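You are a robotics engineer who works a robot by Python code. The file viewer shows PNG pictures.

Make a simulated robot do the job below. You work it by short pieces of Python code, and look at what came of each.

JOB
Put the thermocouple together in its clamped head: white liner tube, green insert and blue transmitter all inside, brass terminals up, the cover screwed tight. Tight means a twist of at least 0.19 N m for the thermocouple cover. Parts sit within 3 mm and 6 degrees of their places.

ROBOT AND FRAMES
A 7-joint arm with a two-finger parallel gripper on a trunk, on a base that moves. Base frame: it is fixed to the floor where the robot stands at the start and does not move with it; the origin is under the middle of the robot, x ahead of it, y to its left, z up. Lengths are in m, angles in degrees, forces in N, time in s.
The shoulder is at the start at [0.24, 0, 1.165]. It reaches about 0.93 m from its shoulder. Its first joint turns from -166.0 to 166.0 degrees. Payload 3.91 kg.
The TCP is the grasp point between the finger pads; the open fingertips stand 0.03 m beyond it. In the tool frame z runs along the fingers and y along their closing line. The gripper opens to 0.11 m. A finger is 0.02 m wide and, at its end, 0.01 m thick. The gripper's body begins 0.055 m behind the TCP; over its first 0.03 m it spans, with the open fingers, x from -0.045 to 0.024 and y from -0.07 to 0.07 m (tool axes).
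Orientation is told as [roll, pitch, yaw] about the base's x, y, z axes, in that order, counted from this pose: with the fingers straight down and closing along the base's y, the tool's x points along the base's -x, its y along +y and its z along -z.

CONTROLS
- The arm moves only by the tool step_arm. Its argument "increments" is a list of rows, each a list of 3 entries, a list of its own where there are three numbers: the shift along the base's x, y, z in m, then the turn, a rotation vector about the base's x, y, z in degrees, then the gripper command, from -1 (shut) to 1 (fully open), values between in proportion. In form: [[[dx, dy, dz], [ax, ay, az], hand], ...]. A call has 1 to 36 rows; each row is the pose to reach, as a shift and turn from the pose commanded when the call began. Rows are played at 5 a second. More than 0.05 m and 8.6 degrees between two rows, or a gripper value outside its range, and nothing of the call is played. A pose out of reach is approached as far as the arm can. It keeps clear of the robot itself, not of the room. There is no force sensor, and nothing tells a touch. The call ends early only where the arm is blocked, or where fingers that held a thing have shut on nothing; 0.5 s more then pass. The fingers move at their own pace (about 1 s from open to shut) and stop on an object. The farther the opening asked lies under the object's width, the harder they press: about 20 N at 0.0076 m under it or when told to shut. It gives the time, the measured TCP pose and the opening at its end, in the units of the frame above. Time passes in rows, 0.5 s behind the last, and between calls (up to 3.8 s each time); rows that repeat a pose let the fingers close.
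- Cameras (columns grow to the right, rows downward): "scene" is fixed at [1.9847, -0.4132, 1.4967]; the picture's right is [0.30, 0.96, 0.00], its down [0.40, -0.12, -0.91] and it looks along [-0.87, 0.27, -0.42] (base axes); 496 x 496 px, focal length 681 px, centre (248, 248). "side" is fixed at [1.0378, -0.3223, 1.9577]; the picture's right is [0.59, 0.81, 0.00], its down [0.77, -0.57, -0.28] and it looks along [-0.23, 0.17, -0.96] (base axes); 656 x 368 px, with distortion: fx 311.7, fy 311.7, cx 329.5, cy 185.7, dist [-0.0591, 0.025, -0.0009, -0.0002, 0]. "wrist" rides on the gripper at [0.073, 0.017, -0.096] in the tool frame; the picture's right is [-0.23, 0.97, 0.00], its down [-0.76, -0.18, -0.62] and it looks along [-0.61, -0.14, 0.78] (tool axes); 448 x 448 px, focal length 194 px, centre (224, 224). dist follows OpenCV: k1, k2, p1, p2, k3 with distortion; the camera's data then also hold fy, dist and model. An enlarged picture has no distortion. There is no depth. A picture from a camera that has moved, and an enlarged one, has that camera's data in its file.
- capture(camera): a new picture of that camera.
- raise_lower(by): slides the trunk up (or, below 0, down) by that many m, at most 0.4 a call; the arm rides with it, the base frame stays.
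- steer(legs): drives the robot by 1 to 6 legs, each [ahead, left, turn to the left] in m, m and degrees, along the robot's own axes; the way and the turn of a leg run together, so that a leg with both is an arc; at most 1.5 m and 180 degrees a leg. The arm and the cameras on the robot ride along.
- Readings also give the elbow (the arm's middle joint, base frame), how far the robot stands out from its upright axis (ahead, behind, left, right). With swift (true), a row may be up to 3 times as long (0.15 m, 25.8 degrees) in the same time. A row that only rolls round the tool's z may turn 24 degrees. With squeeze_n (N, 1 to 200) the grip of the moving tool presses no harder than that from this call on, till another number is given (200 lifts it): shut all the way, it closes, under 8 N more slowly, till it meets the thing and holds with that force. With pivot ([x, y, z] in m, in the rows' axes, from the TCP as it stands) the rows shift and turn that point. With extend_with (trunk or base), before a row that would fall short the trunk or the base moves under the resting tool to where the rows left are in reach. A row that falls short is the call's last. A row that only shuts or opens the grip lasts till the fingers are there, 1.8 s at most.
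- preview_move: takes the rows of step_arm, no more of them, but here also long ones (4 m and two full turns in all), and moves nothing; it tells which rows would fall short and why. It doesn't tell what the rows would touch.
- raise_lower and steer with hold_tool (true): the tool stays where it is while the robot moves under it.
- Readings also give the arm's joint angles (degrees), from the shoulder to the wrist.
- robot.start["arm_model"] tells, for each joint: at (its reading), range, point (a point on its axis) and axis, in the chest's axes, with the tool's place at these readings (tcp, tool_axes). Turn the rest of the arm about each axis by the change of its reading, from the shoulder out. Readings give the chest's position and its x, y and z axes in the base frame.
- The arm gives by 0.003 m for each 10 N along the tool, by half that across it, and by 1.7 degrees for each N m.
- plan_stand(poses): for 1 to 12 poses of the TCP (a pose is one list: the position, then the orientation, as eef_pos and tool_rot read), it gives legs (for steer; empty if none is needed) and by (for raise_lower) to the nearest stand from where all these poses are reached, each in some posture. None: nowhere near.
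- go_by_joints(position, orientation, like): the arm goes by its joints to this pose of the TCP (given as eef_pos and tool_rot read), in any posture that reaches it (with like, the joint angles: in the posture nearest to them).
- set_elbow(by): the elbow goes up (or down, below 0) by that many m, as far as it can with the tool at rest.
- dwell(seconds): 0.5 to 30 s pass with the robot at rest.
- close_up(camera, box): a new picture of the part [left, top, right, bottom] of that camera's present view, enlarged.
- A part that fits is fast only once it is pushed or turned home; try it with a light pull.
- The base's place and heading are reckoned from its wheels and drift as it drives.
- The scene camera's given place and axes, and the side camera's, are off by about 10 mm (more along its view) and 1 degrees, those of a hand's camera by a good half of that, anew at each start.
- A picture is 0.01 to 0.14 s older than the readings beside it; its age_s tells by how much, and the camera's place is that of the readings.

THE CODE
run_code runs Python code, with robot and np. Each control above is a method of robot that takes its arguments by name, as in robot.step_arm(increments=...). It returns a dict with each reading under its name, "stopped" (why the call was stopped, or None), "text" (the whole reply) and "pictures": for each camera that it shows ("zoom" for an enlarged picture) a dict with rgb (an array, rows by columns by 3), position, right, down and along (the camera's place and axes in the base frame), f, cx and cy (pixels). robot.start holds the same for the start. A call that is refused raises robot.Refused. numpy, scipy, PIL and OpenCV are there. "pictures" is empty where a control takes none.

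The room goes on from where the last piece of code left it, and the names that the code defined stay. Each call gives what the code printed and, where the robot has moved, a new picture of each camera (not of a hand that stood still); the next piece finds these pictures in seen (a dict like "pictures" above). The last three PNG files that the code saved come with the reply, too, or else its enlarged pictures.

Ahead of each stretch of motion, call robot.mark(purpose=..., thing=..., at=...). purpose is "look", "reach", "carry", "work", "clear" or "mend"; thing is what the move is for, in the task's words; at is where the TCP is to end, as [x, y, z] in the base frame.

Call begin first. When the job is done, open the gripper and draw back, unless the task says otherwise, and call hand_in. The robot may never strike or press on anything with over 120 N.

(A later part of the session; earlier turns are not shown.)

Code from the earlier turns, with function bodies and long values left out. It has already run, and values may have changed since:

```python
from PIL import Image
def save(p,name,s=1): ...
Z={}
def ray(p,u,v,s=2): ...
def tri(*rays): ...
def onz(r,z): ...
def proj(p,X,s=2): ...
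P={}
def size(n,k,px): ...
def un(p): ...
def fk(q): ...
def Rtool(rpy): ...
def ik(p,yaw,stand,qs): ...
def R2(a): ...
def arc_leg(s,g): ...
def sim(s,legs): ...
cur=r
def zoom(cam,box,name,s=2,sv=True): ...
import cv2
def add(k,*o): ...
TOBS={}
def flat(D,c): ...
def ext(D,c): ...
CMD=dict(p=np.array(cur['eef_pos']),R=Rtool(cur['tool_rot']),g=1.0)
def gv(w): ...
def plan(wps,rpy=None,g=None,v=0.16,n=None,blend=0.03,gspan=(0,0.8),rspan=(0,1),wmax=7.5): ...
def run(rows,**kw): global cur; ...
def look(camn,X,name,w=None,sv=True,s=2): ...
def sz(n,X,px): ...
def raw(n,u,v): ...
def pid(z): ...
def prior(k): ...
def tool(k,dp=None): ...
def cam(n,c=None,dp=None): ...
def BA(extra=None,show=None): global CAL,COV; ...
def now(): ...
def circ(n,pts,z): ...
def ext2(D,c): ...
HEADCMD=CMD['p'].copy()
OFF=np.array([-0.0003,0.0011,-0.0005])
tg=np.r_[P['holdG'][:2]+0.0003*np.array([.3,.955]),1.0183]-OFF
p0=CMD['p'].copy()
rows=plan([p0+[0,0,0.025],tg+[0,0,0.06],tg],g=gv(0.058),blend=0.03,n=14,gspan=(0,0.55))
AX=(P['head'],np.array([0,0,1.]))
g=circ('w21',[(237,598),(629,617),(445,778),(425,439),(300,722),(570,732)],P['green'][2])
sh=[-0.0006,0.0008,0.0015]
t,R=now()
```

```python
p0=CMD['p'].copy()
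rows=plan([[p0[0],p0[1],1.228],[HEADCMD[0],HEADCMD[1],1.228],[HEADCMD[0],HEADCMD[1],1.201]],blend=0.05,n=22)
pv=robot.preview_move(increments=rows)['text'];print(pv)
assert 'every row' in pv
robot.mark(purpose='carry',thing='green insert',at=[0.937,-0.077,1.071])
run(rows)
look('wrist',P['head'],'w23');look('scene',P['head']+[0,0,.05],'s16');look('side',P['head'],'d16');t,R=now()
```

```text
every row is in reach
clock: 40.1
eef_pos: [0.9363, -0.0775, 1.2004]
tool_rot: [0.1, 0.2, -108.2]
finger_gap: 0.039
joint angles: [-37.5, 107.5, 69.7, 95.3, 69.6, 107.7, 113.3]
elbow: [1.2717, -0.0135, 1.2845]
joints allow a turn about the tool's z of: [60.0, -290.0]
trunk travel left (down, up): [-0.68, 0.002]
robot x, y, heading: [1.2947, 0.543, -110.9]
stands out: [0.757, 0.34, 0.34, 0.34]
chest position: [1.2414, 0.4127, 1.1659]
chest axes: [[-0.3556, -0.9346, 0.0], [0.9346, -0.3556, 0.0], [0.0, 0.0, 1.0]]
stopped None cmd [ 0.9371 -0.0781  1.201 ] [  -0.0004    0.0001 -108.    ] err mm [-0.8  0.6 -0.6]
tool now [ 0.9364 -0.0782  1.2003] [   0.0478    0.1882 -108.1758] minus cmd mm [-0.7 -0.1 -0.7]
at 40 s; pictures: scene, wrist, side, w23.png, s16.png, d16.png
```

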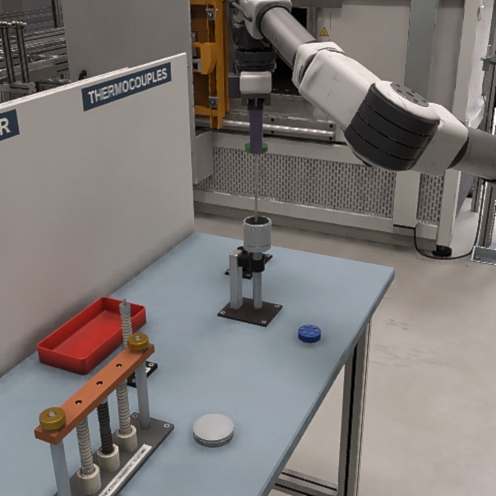

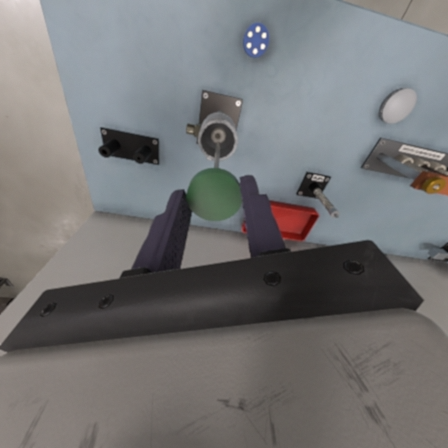

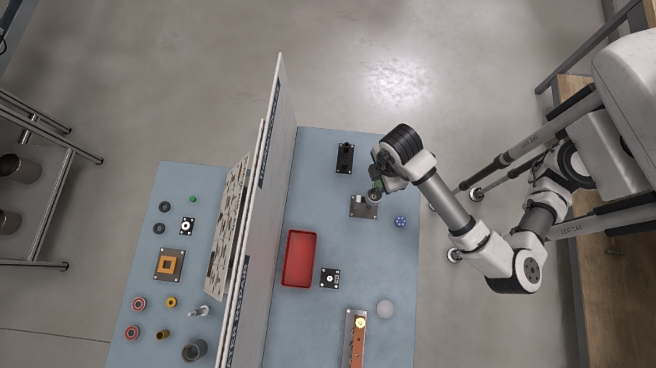

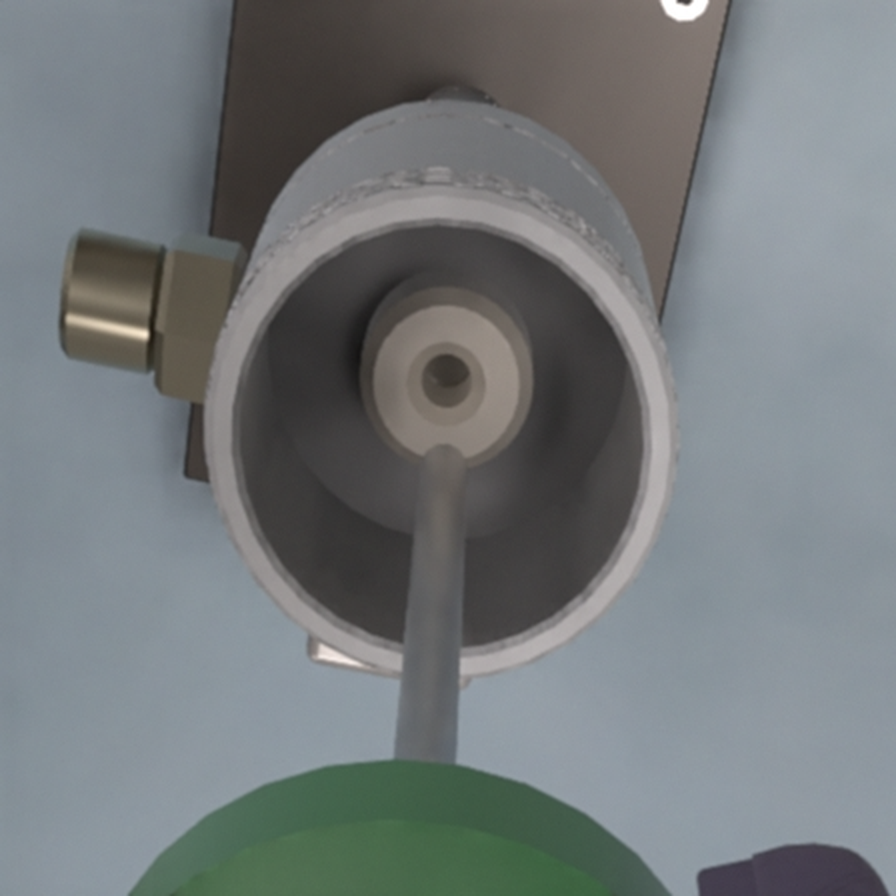

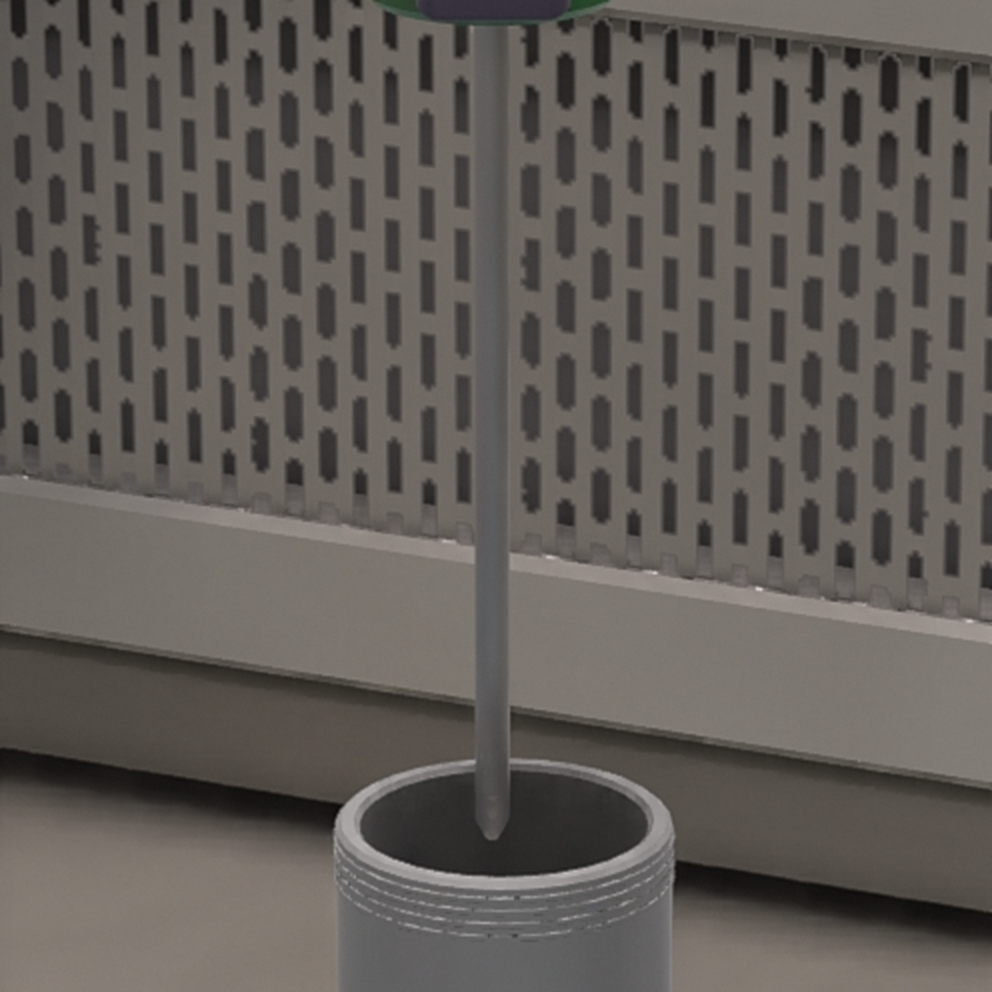

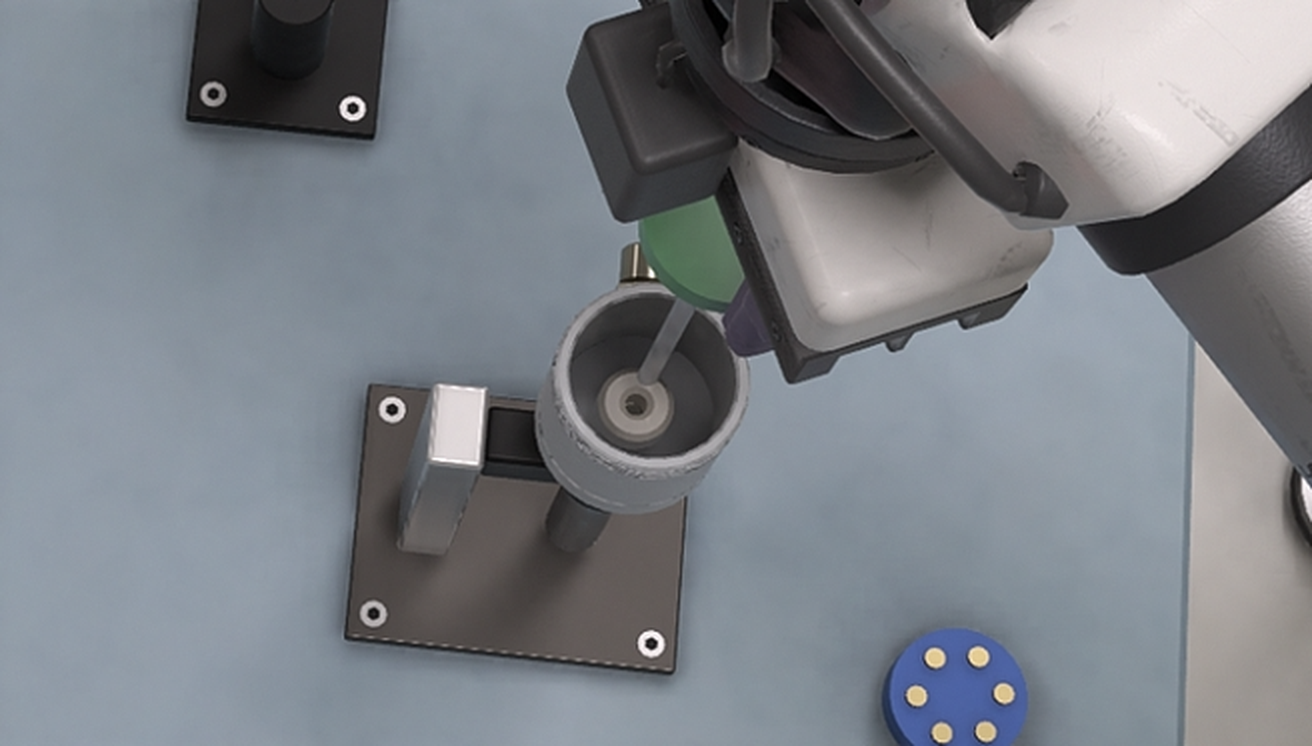

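```python
add('lseat',('w23',446,382),('d14',637,403),('d16',637,403))
g=circ('w23',[(231,440),(650,425),(440,218),(352,632),(540,625)],P['head'][2]);print('head',g);add('head',('w23',*g[2],2))
add('gtip',('w23',441.5,470,3),('s16',492.5,818),('d16',647,376))
BA(ext2,show=['lseat','gtip','head']);t,R=now()
d=P['lseat']-P['gtip'];print(d*1000,R.T@(P['gtip']-t))
assert np.abs(d[:2]).max()<0.003
p0=CMD['p'].copy();c=d[:2]-[0,0.0005]
rows=plan([p0+[c[0],c[1],-0.01],p0+[c[0],c[1],d[2]+0.005]],n=4,blend=0.005)
run(rows)
look('wrist',P['head']-[0,0,.01],'w24');look('scene',P['head']+[0,0,.05],'s17');t,R=now()
```

```text
head (array([ 0.9371, -0.0767,  1.0396]), np.float64(0.043918171731826994), array([440.03  , 446.6736]), np.float64(0.00019290454672551033))
head [ 0.9372 -0.0773  1.0396] [0.4 0.4 0.6]
lseat [ 0.937  -0.0778  1.0115] [0.4 0.4 1. ]
gtip [ 0.9363 -0.079   1.0399] [0.5 0.4 0.6]
cal [-0.0011 -0.0016 -0.0006  0.0026  0.0006  0.0084  0.0012  0.0018  0.0028
 -0.0001 -0.0015 -0.003   0.0062  0.0014  0.0014 -0.0013  0.0063  0.0012
  0.0152 -0.0112 -0.0017] cost 30.354814141789458
[('green', 's14', [-0.8, -3.1]), ('ltop', 's11', [-0.1, -9.5])]
tool now [ 0.9365 -0.0786  1.2004] [   0.0561    0.1723 -108.176 ] minus cmd mm [-0.6 -0.5 -0.6]
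[  0.7315   1.2303 -28.4319] [-0.0009 -0.0002  0.1605]
clock: 41.4
eef_pos: [0.9377, -0.0765, 1.178]
tool_rot: [0.0, 0.2, -108.2]
finger_gap: 0.039
joint angles: [-39.4, 109.1, 73.7, 97.8, 68.2, 102.7, 113.8]
elbow: [1.2813, -0.0097, 1.29]
joints allow a turn about the tool's z of: [60.0, -290.0]
trunk travel left (down, up): [-0.68, 0.002]
robot x, y, heading: [1.2947, 0.543, -110.9]
stands out: [0.755, 0.34, 0.34, 0.34]
chest position: [1.2406, 0.4132, 1.1646]
chest axes: [[-0.3556, -0.9346, 0.0], [0.9346, -0.3556, 0.0], [0.0, 0.0, 1.0]]
stopped None cmd [ 0.9378 -0.0774  1.1776] [  -0.0004    0.0001 -108.    ] err mm [-0.1  0.9  0.4]
tool now [ 0.9374 -0.0767  1.1784] [  -0.0335    0.2231 -108.1985] minus cmd mm [-0.4  0.6  0.8]
at 41 s; pictures: scene, wrist, side, w24.png, s17.png
```

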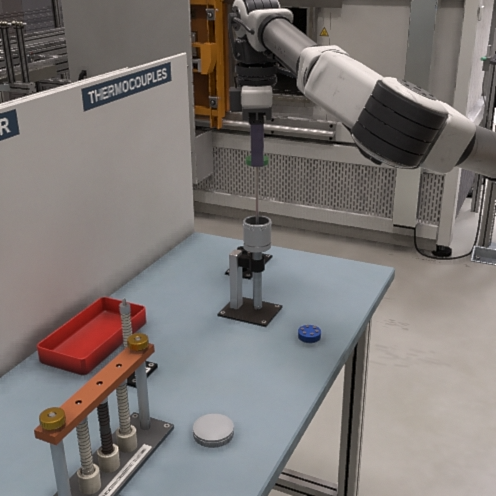

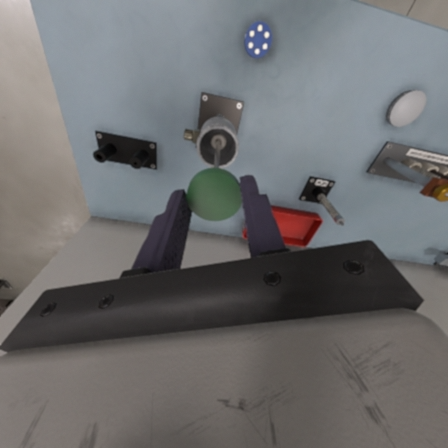

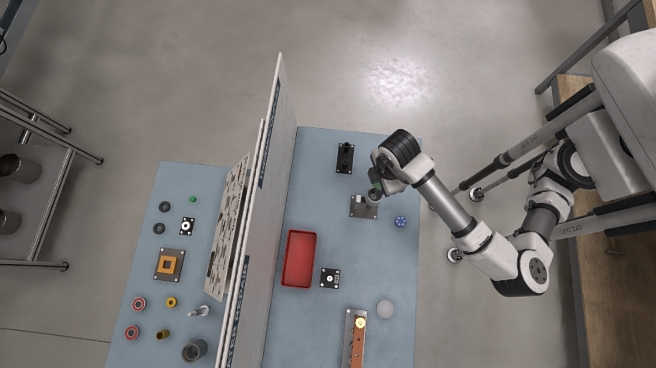

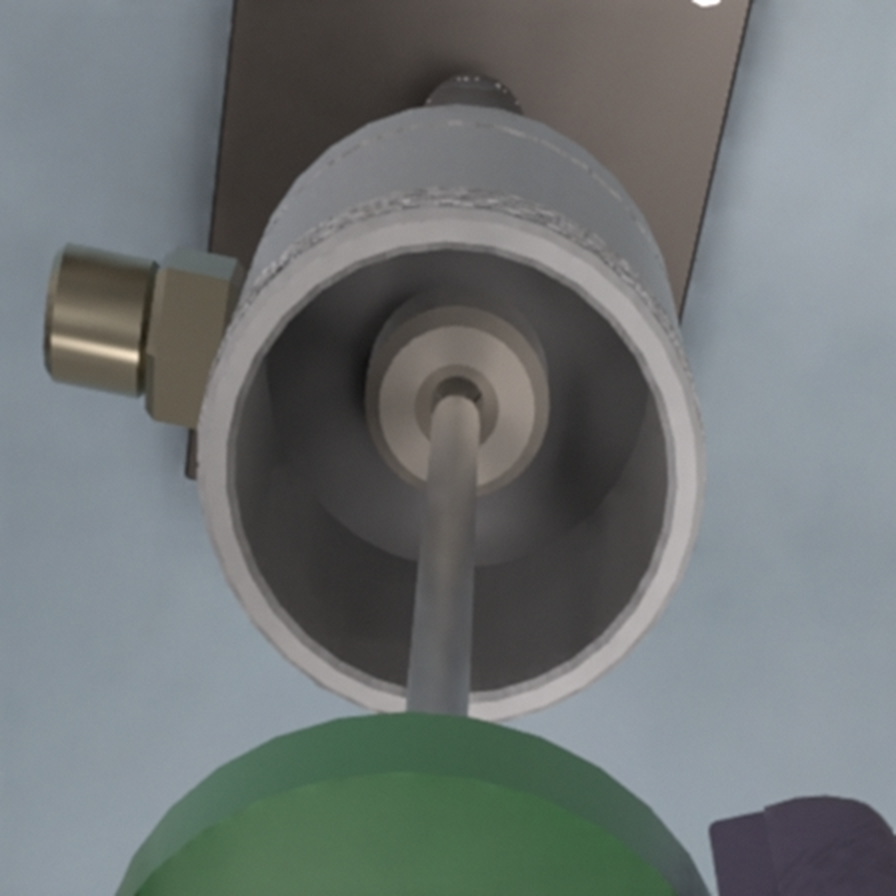

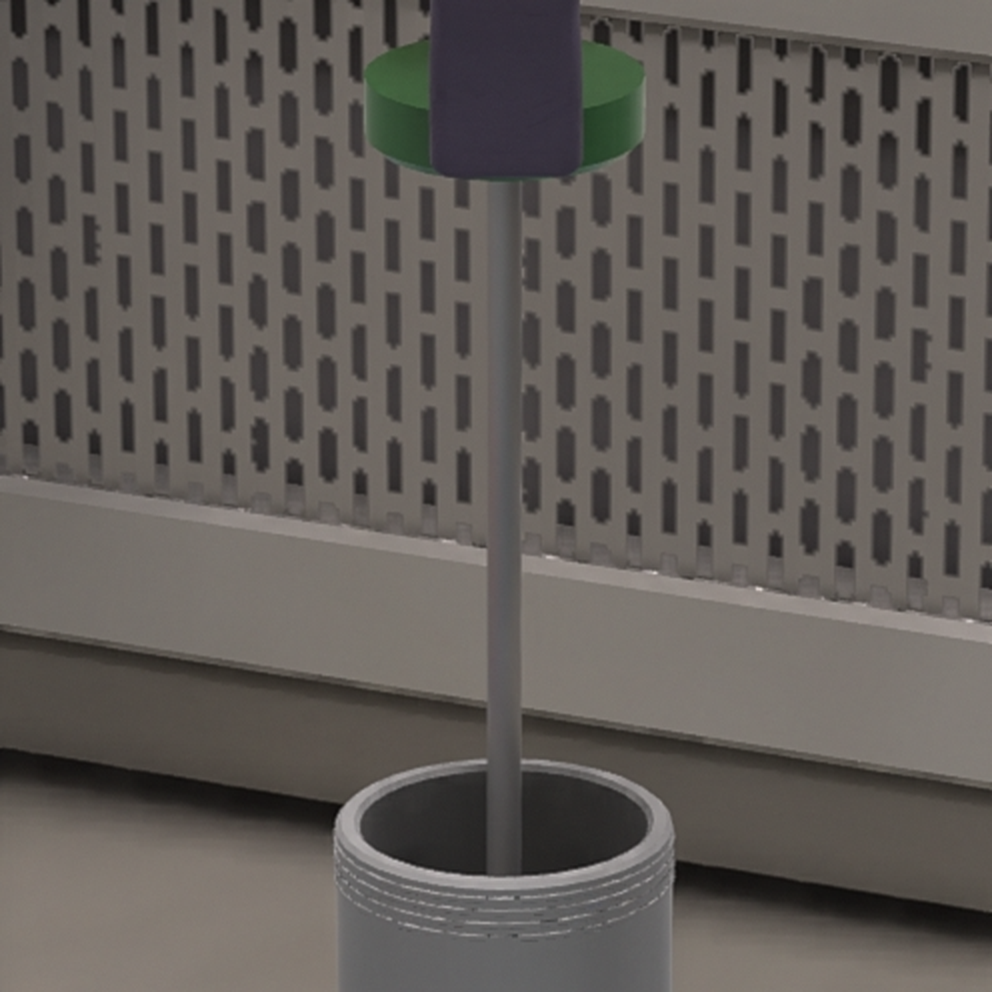

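```python
D=CMD['p'][2]-1.0712
zs=np.array([.002,.005,.009,.014,.021,.030,.041,.053,.065,.077,.087,.095,.101,.105,.1064])*D/.1064
rows=[[[0,float(-0.0004*z/D),float(-z)],[0,0,0],-1] for z in zs]
run(rows)
look('wrist',P['head'],'w25',w=110);look('scene',P['head']+[0,0,.02],'s18');t,R=now()
```

```text
clock: 44.7
eef_pos: [0.9396, -0.0772, 1.0701]
tool_rot: [0.1, 0.2, -108.2]
finger_gap: 0.039
joint angles: [-40.9, 101.3, 82.2, 105.7, 76.9, 94.5, 111.3]
elbow: [1.293, -0.0207, 1.2391]
joints allow a turn about the tool's z of: [60.0, -290.0]
trunk travel left (down, up): [-0.68, 0.002]
robot x, y, heading: [1.2947, 0.543, -110.9]
stands out: [0.754, 0.34, 0.34, 0.34]
chest position: [1.2406, 0.4132, 1.1646]
chest axes: [[-0.3556, -0.9346, 0.0], [0.9346, -0.3556, 0.0], [0.0, 0.0, 1.0]]
stopped None cmd [ 0.9378 -0.0778  1.0712] [  -0.0004    0.0001 -108.    ] err mm [ 1.8  0.6 -1.1]
tool now [ 0.9389 -0.0767  1.0706] [   0.0612    0.1715 -108.2321] minus cmd mm [ 1.1  1.1 -0.6]
at 45 s; pictures: scene, wrist, side, w25.png, s18.png
```

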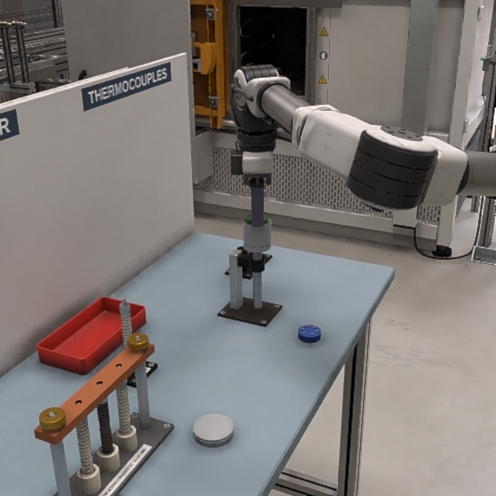

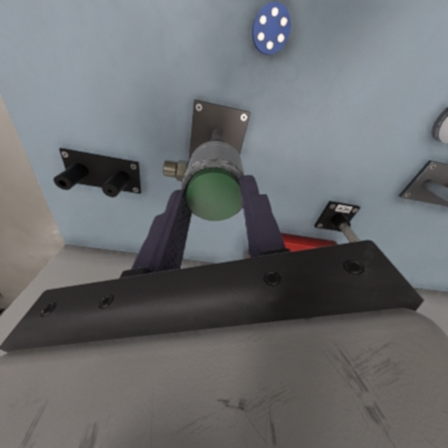

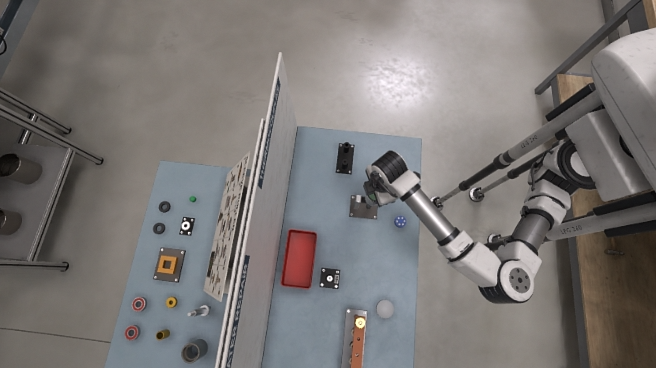

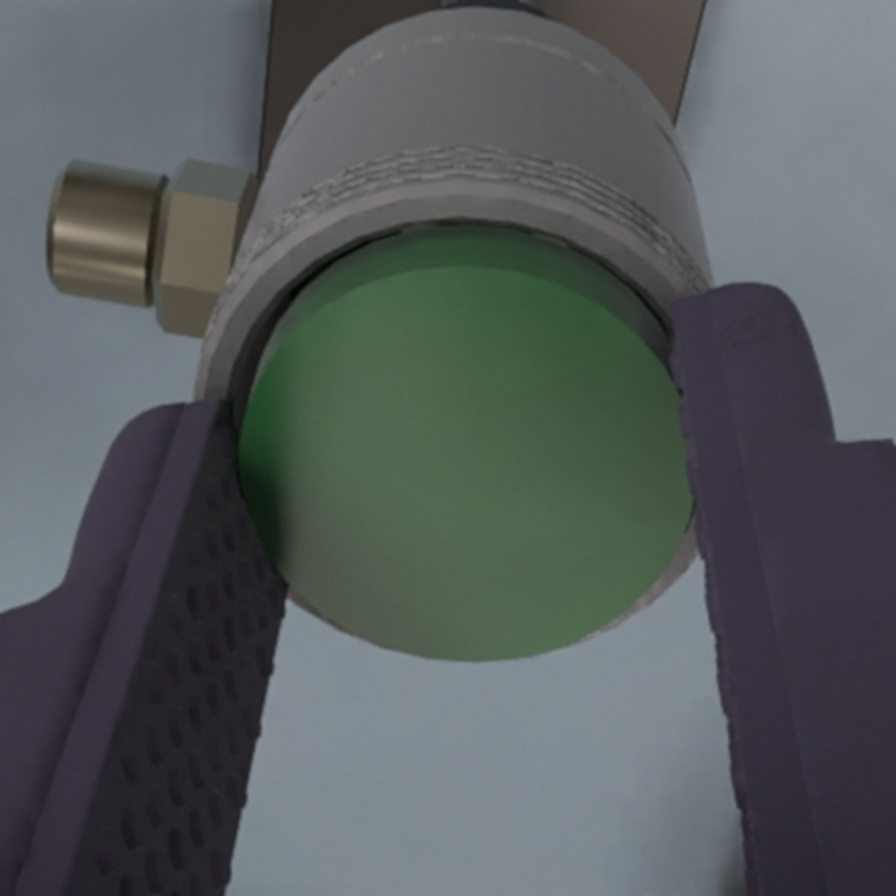

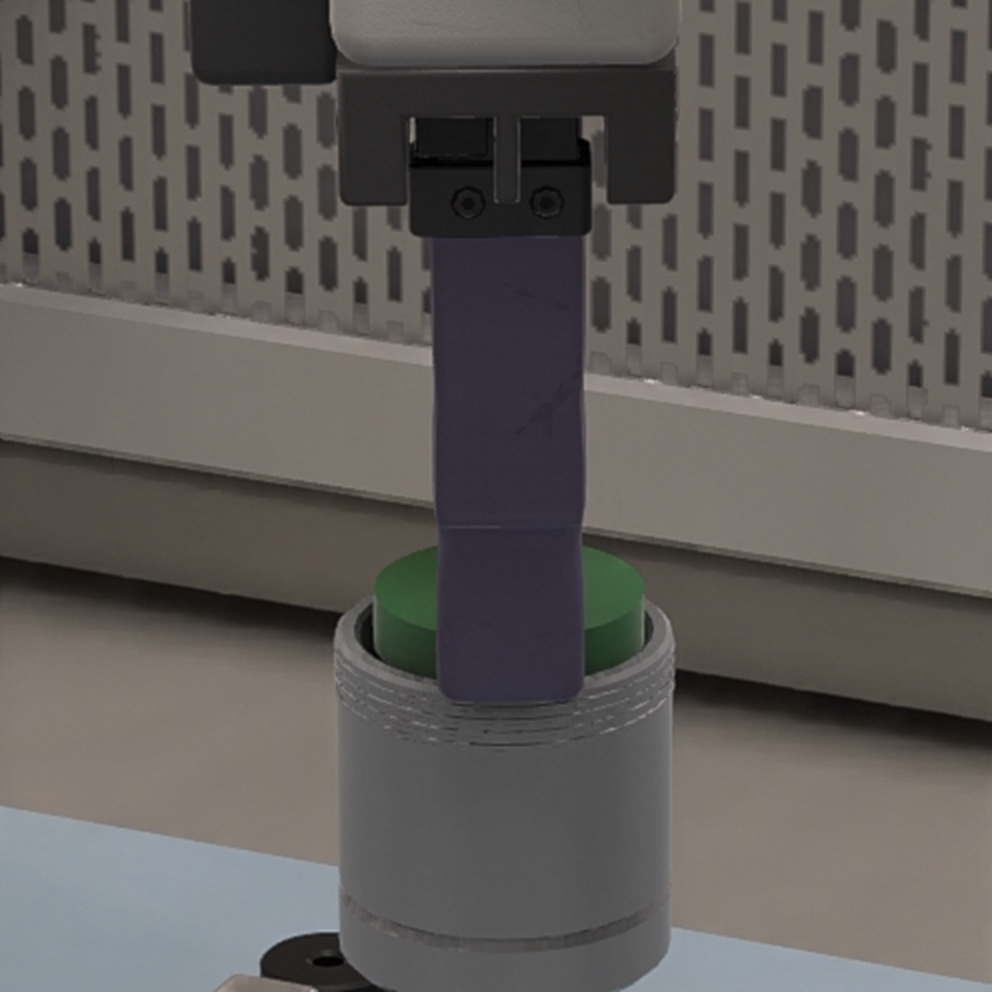

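```python
robot.mark(purpose='clear',thing='green insert',at=(CMD['p']+[0,0,.01]).round(3).tolist())
run([[[0,0,0],[0,0,0],gv(0.05)]])
look('wrist',P['head'],'w26',w=110,sv=False)
B=np.mean([P['term%d'%i] for i in range(6)],0);print(B,P['blue'])
tg=np.r_[B[:2],P['blue'][2]+0.0245]-[0,0.0007,-0.0008];p0=CMD['p'].copy()
rows=plan([p0+[0,0,0.018],[tg[0],tg[1],p0[2]+0.018],tg],g=gv(0.06),blend=0.06,n=17,gspan=(0,0.5))
pv=robot.preview_move(increments=rows)['text'];print(pv)
assert 'every row' in pv
robot.mark(purpose='reach',thing='blue transmitter',at=tg.round(3).tolist())
run(rows)
look('wrist',P['blue'],'w27',w=120);look('scene',P['blue']+[0,0,.02],'s19');look('side',P['head'],'d19');t,R=now()
```

```text
clock: 45.5
eef_pos: [0.9374, -0.0767, 1.0704]
tool_rot: [0.1, 0.2, -108.2]
finger_gap: 0.0498
joint angles: [-40.8, 101.3, 82.2, 105.6, 76.9, 94.5, 111.2]
elbow: [1.2885, -0.025, 1.2402]
joints allow a turn about the tool's z of: [60.0, -290.0]
trunk travel left (down, up): [-0.68, 0.002]
robot x, y, heading: [1.2947, 0.543, -110.9]
stands out: [0.754, 0.34, 0.34, 0.34]
chest position: [1.2406, 0.4132, 1.1646]
chest axes: [[-0.3556, -0.9346, 0.0], [0.9346, -0.3556, 0.0], [0.0, 0.0, 1.0]]
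stopped None cmd [ 0.9378 -0.0778  1.0712] [  -0.0004    0.0001 -108.    ] err mm [-0.4  1.1 -0.8]
[ 1.0458 -0.0163  0.8661] [ 1.0459 -0.0163  0.8639]
every row is in reach
clock: 49.2
eef_pos: [1.0469, -0.016, 0.887]
tool_rot: [0.0, 0.2, -108.2]
finger_gap: 0.0599
joint angles: [-59.4, 88.2, 101.3, 127.9, 98.2, 82.3, 108.1]
elbow: [1.4033, 0.0196, 1.1457]
joints allow a turn about the tool's z of: [60.0, -290.0]
trunk travel left (down, up): [-0.68, 0.002]
robot x, y, heading: [1.2947, 0.543, -110.9]
stands out: [0.658, 0.34, 0.357, 0.34]
chest position: [1.2406, 0.4132, 1.1646]
chest axes: [[-0.3556, -0.9346, 0.0], [0.9346, -0.3556, 0.0], [0.0, 0.0, 1.0]]
stopped None cmd [ 1.0458 -0.017   0.8892] [  -0.0004    0.0001 -108.    ] err mm [ 1.1  1.  -2.2]
tool now [ 1.0464 -0.0161  0.8876] [  -0.0122    0.1755 -108.202 ] minus cmd mm [ 0.6  0.9 -1.6]
at 49 s; pictures: scene, wrist, side, w27.png, s19.png, d19.png
```

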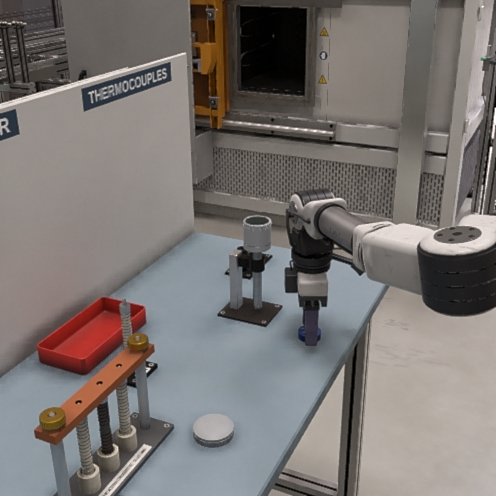

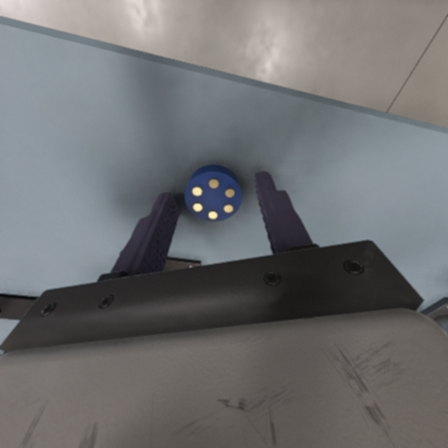

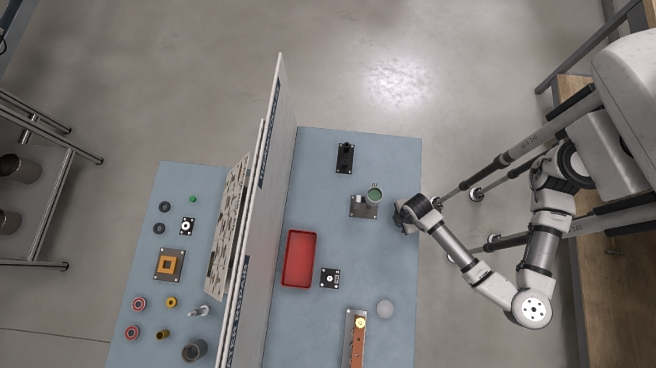

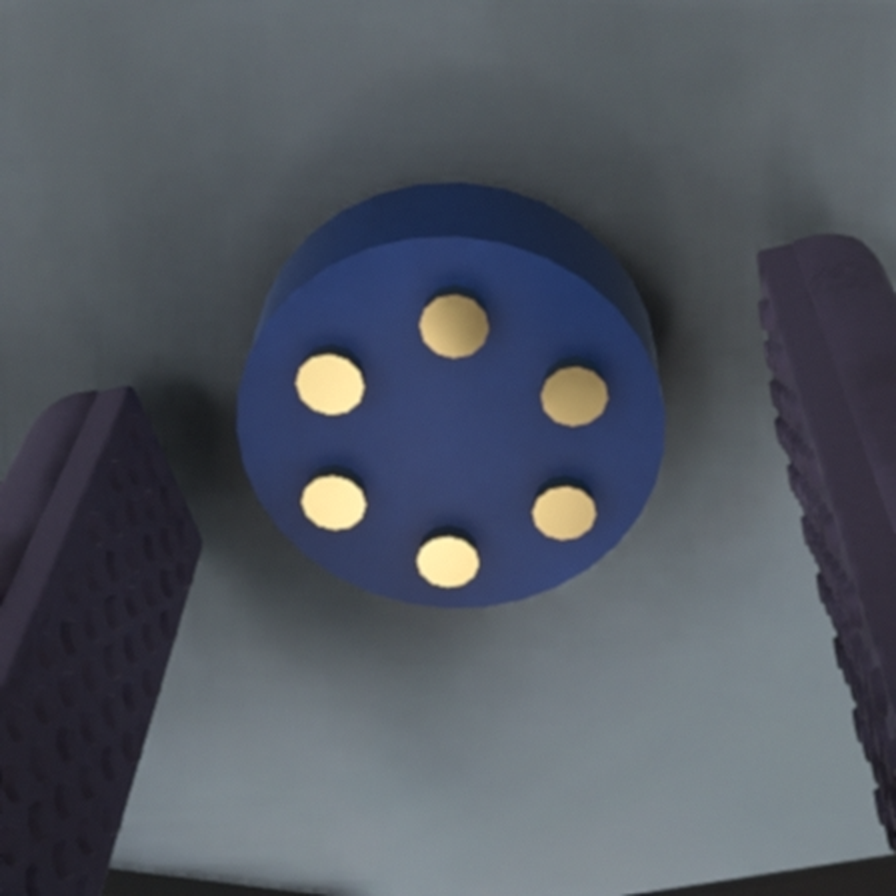

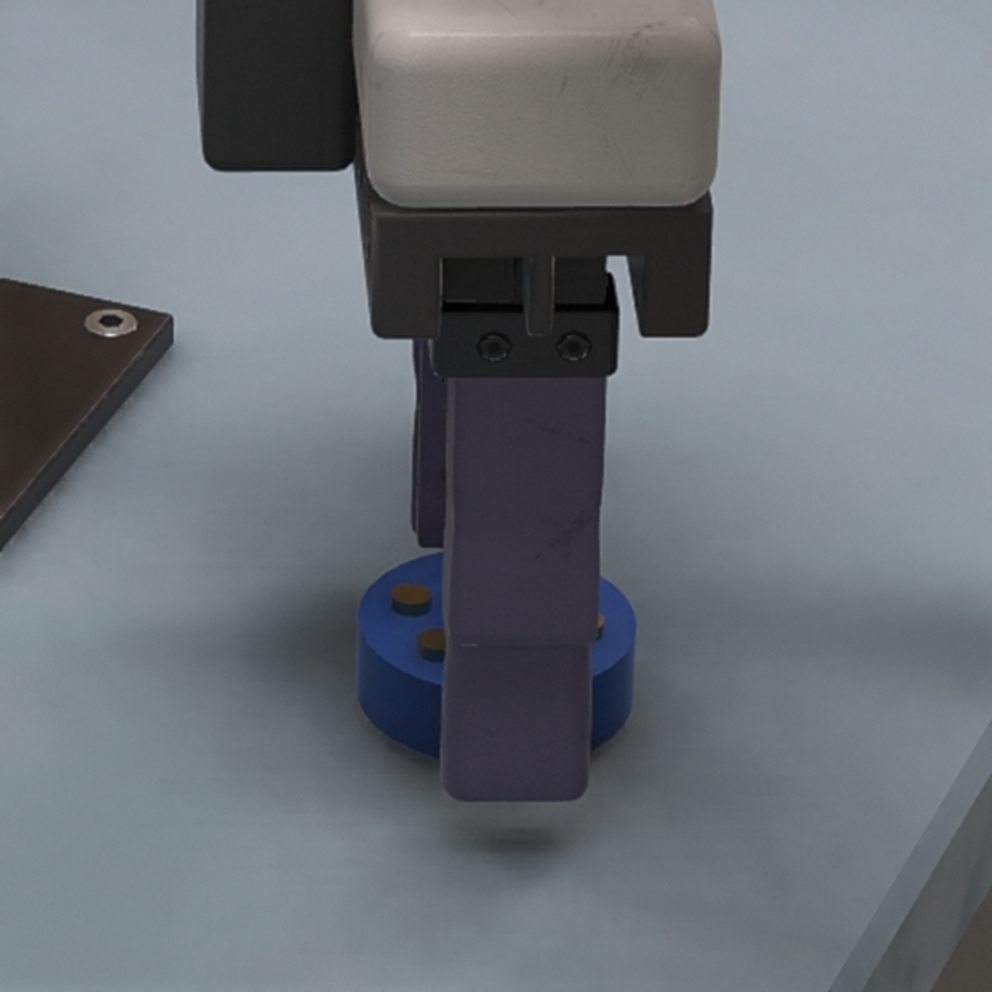

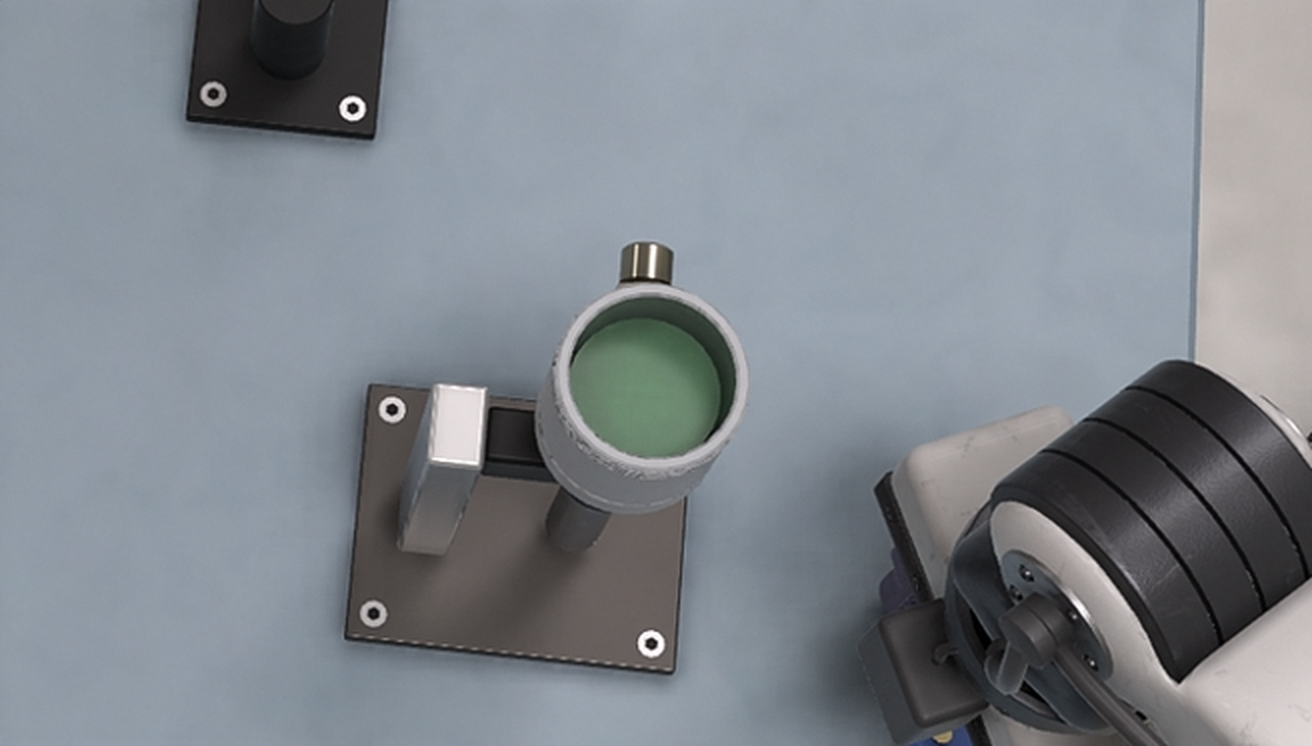

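```python
for z in (1.019,1.0215,1.024): print(z,circ('d19',[(643,318),(721,394),(698,340),(590,340),(712,432)],z)[:2])
print(P['head'])
for i,a in enumerate([(454,326),(574.5,396),(564,512.5),(448,561),(334,502),(330,384)]): add('term%d'%i,('w27',*a))
TOBS['tipR'].append(('s19',516,800));TOBS['blkR'].append(('s19',534,346.5))
BA(ext2,show=['blue','head','cover']);t,R=now()
B=np.mean([P['term%d'%i] for i in range(6)],0);print(R.T@(B-t),R.T@(P['blue']-t))
save(Z['w26'],'w26.png',2)
```

```text
1.019 (array([ 0.9367, -0.076 ,  1.019 ]), np.float64(0.03982313891215774))
1.0215 (array([ 0.937 , -0.0767,  1.0215]), np.float64(0.03971671464772448))
1.024 (array([ 0.9373, -0.0773,  1.024 ]), np.float64(0.039610290383380764))
[ 0.9372 -0.0773  1.0396]
head [ 0.9373 -0.0772  1.0394] [0.3 0.3 0.5]
blue [ 1.046  -0.016   0.8636] [0.6 0.5 0.7]
cover [ 1.2429 -0.2441  0.8635] [0.7 0.7 0.8]
cal [-0.001  -0.0013 -0.0017  0.0028  0.0006  0.0082  0.001   0.0014  0.0025
 -0.0002 -0.0014 -0.003   0.0062  0.0014  0.0014 -0.001   0.0062  0.0007
  0.0153 -0.0111 -0.0013] cost 31.42988043979666
[('green', 's14', [-0.7, -3.0]), ('ltop', 's11', [-0.1, -8.9])]
tool now [ 1.0464 -0.0163  0.8879] [  -0.0052    0.1731 -108.2103] minus cmd mm [ 0.7  0.7 -1.3]
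[ 0.     -0.0006  0.0221] [ 0.0001 -0.0005  0.0243]
at 49 s; pictures: w26.png
```

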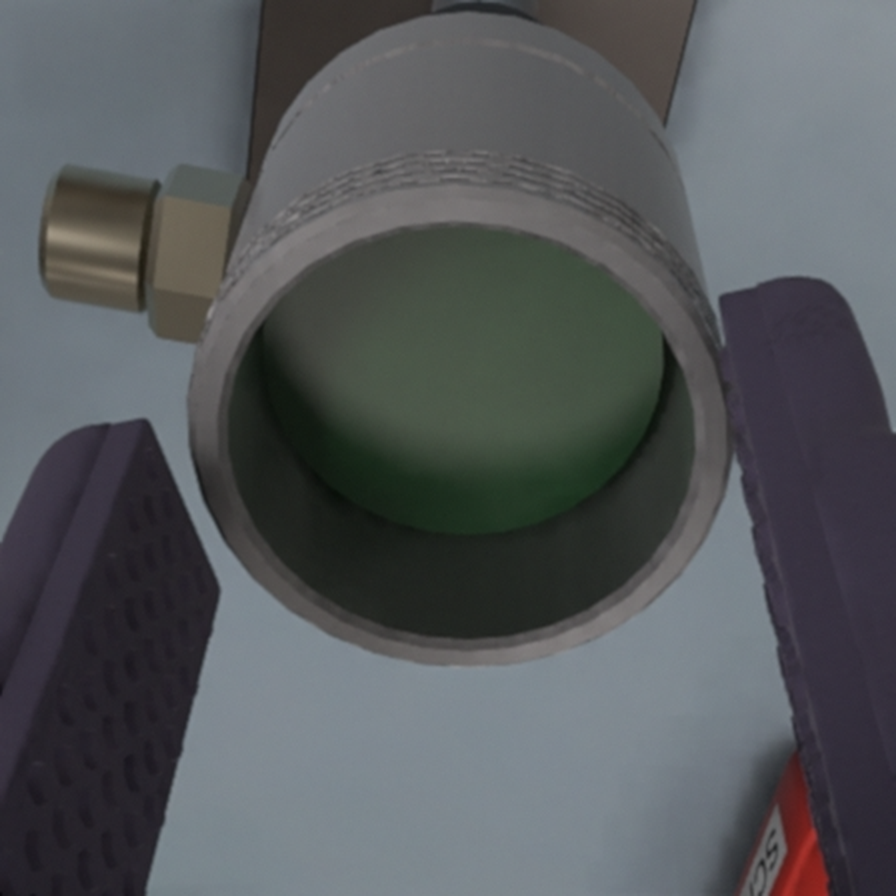

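```python
sh=[-0.0005,0.0002,-0.0008]
run([[sh,[0,0,0],gv(0.052)],[sh,[0,0,0],-1]],squeeze_n=20)
assert 0.037<cur['finger_gap']<0.043
robot.mark(purpose='carry',thing='blue transmitter',at=[0.937,-0.077,1.071])
p0=CMD['p'].copy();hx,hy=0.9375,-0.0779
rows=plan([[p0[0],p0[1],1.115],[hx,hy,1.115],[hx,hy,1.081]],blend=0.05,n=18)
run(rows)
look('wrist',P['head'],'w28',w=110);look('scene',P['head']+[0,0,.02],'s20');t,R=now()
```

```text
clock: 50.2
eef_pos: [1.0455, -0.0162, 0.8868]
tool_rot: [0.0, 0.2, -108.2]
finger_gap: 0.0395
joint angles: [-59.2, 88.1, 101.4, 127.9, 98.3, 82.3, 108.0]
elbow: [1.4013, 0.0166, 1.1459]
joints allow a turn about the tool's z of: [60.0, -290.0]
trunk travel left (down, up): [-0.68, 0.002]
robot x, y, heading: [1.2947, 0.543, -110.9]
stands out: [0.658, 0.34, 0.356, 0.34]
chest position: [1.2406, 0.4132, 1.1646]
chest axes: [[-0.3556, -0.9346, 0.0], [0.9346, -0.3556, 0.0], [0.0, 0.0, 1.0]]
stopped None cmd [ 1.0453 -0.0168  0.8884] [  -0.0004    0.0001 -108.    ] err mm [ 0.2  0.6 -1.6]
clock: 54.3
eef_pos: [0.9359, -0.0769, 1.0799]
tool_rot: [0.1, 0.1, -108.1]
finger_gap: 0.0395
joint angles: [-40.7, 102.2, 81.6, 105.1, 76.0, 94.8, 111.4]
elbow: [1.2906, -0.021, 1.2485]
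joints allow a turn about the tool's z of: [60.0, -290.0]
trunk travel left (down, up): [-0.68, 0.002]
robot x, y, heading: [1.2947, 0.543, -110.9]
stands out: [0.754, 0.34, 0.34, 0.34]
chest position: [1.2421, 0.4123, 1.1674]
chest axes: [[-0.3556, -0.9346, 0.0], [0.9346, -0.3556, 0.0], [0.0, 0.0, 1.0]]
stopped None cmd [ 0.9375 -0.0779  1.081 ] [  -0.0004    0.0001 -108.    ] err mm [-1.6  1.  -1.1]
tool now [ 0.9367 -0.0771  1.0812] [   0.0855    0.0335 -108.1162] minus cmd mm [-0.8  0.8  0.2]
at 54 s; pictures: scene, wrist, side, w28.png, s20.png
```

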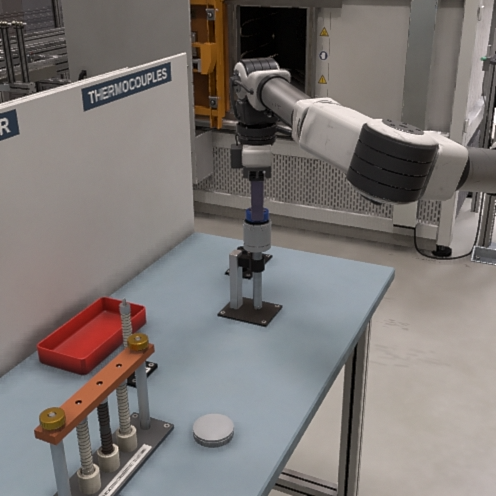

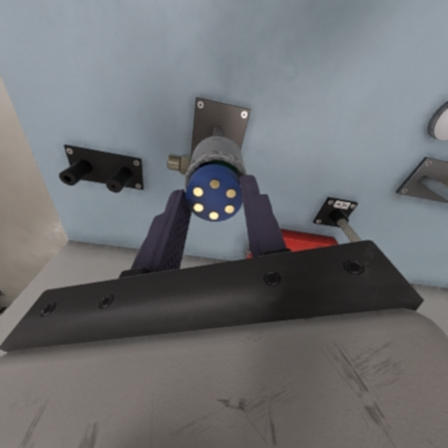

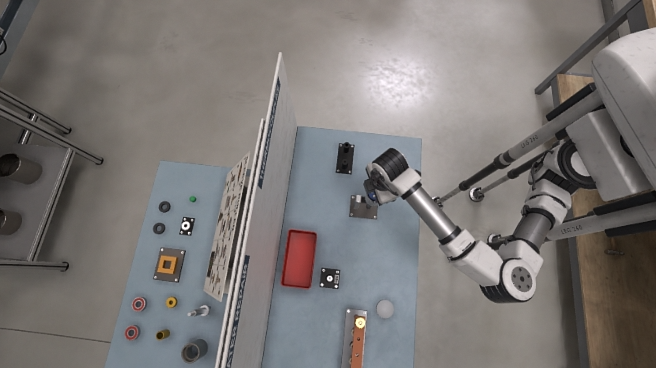

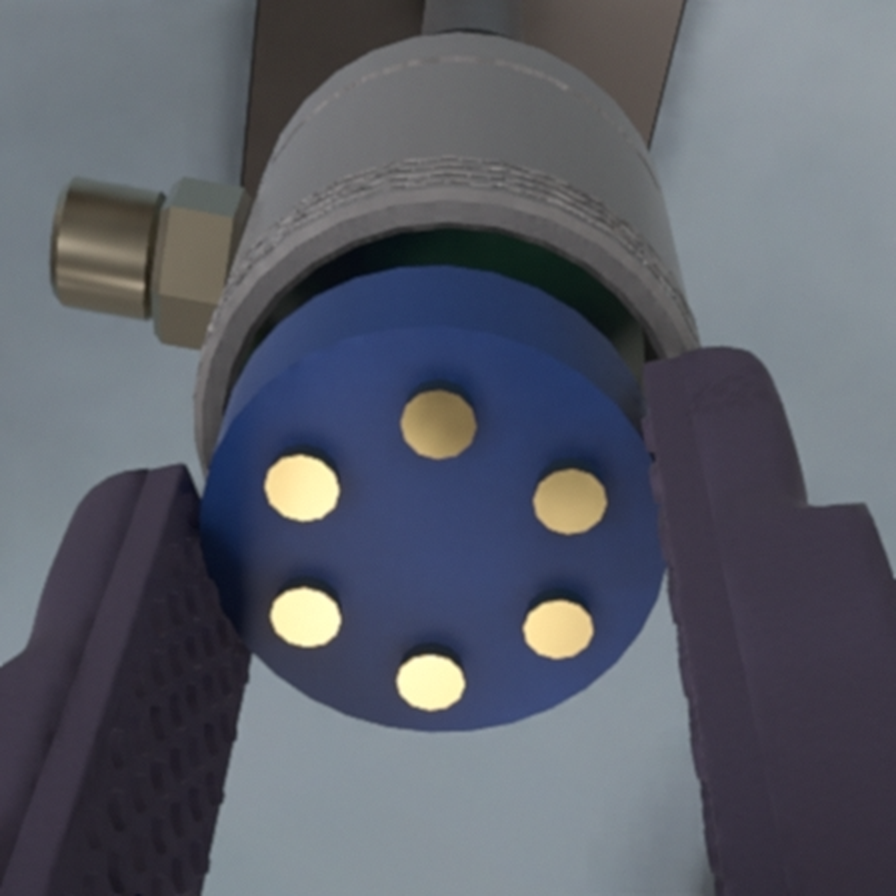

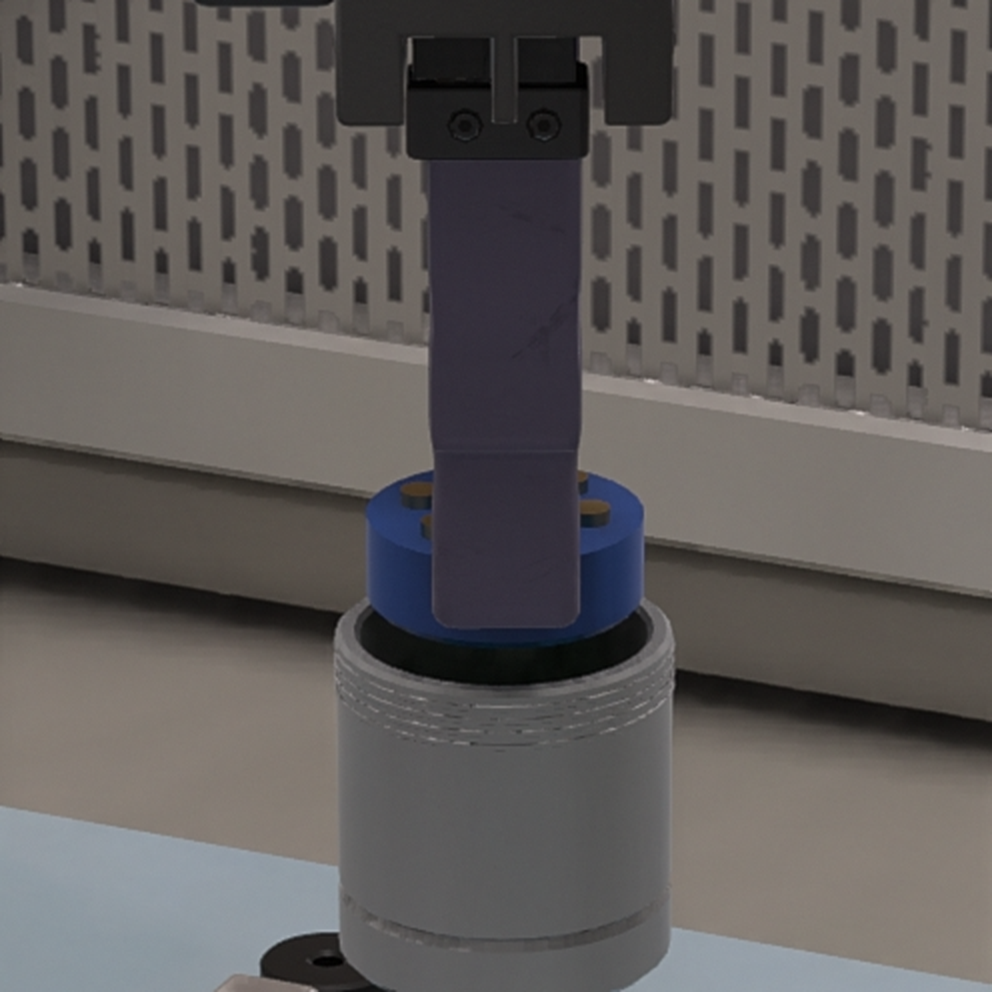

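```python
def overlay(n,circles,name='ov.png',s=2):
    im=cv2.resize(np.asarray(Z[n]['rgb']).astype(np.uint8),None,fx=s,fy=s,interpolation=cv2.INTER_CUBIC);c=cam(n)
    for X,d,col in circles:
        a=np.linspace(0,2*np.pi,72);pts=proj(c,X+np.c_[np.cos(a),np.sin(a),0*a]*d/2,s)
        for p in pts: cv2.circle(im,(int(round((p[0]-.5)*16)),int(round((p[1]-.5)*16))),18,col,-1,cv2.LINE_AA,4)
    Image.fromarray(im).save(name)
zt=t[2]-0.0214
Bc=np.mean([onz(ray(cam('w28'),*p),zt) for p in [(438.5,424),(570,501),(558.5,629),(431,682),(306,617),(302,487)]],0)
g=circ('w28',[(450,227),(322,262),(240,353),(580,274),(645,340),(224,410)],P['head'][2]-0.001)
print(Bc,g,(Bc-g[0])*1000)
overlay('w28',[(P['head']-[0,0,.001],0.0428,(255,0,0)),(P['head']-[0,0,.001],0.0503,(255,255,0)),(np.r_[Bc[:2],P['head'][2]-.001],0.0412,(0,255,255))])
```

```text
[ 0.9367 -0.0772  1.0598] (array([ 0.937 , -0.0779,  1.0384]), np.float64(0.043256376289180054), array([447.6844, 448.2397]), np.float64(0.00012289390904385186)) [-0.2703  0.6729 21.333 ]
at 54 s; pictures: ov.png
```

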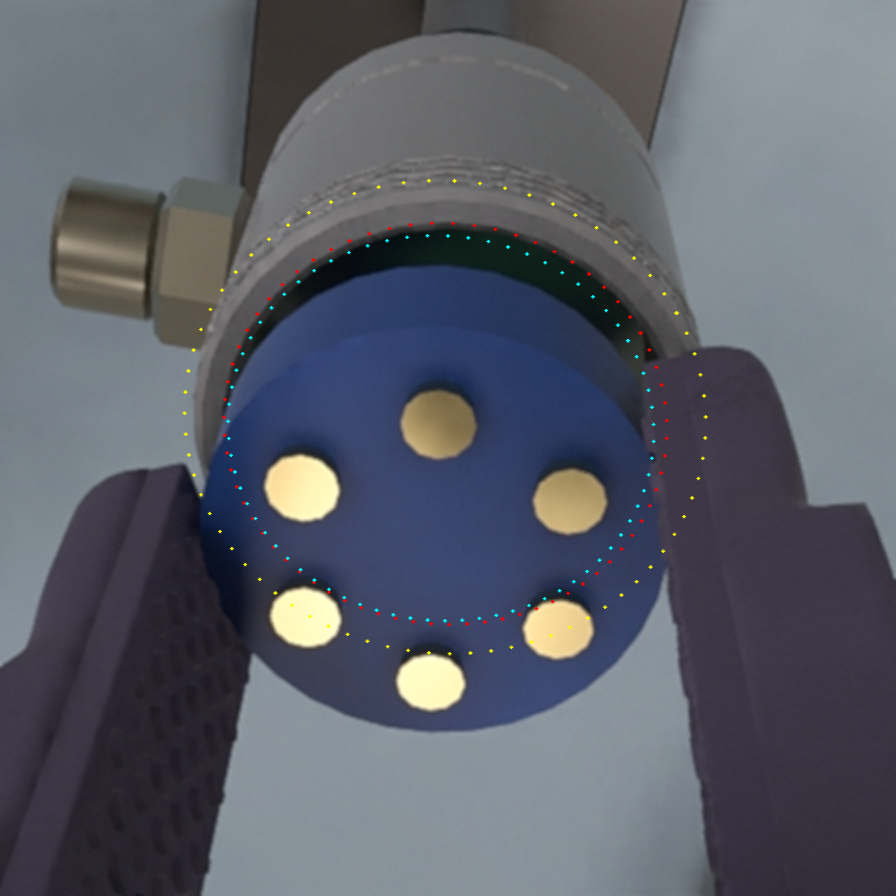

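```python
rows=[[[0.0004,-0.0003,-z],[0,0,0],-1] for z in (.002,.0045,.007,.009,.0103)]
run(rows)
look('wrist',P['head'],'w29',w=110);look('scene',P['head']+[0,0,.02],'s21');t,R=now()
```

```text
clock: 55.5
eef_pos: [0.9372, -0.0776, 1.0704]
tool_rot: [0.1, 0.1, -108.1]
finger_gap: 0.0395
joint angles: [-41.0, 101.4, 82.5, 105.8, 77.0, 94.0, 111.3]
elbow: [1.2942, -0.0218, 1.2413]
joints allow a turn about the tool's z of: [60.0, -290.0]
trunk travel left (down, up): [-0.68, 0.002]
robot x, y, heading: [1.2947, 0.5429, -110.9]
stands out: [0.754, 0.34, 0.34, 0.34]
chest position: [1.2421, 0.4123, 1.1674]
chest axes: [[-0.3556, -0.9346, 0.0], [0.9346, -0.3556, 0.0], [0.0, 0.0, 1.0]]
stopped None cmd [ 0.9379 -0.0782  1.0707] [  -0.0004    0.0001 -108.    ] err mm [-0.7  0.6 -0.3]
tool now [ 0.937  -0.077   1.0707] [   0.0545    0.0338 -108.175 ] minus cmd mm [-0.9  1.2 -0. ]
at 56 s; pictures: scene, wrist, side, w29.png, s21.png
```

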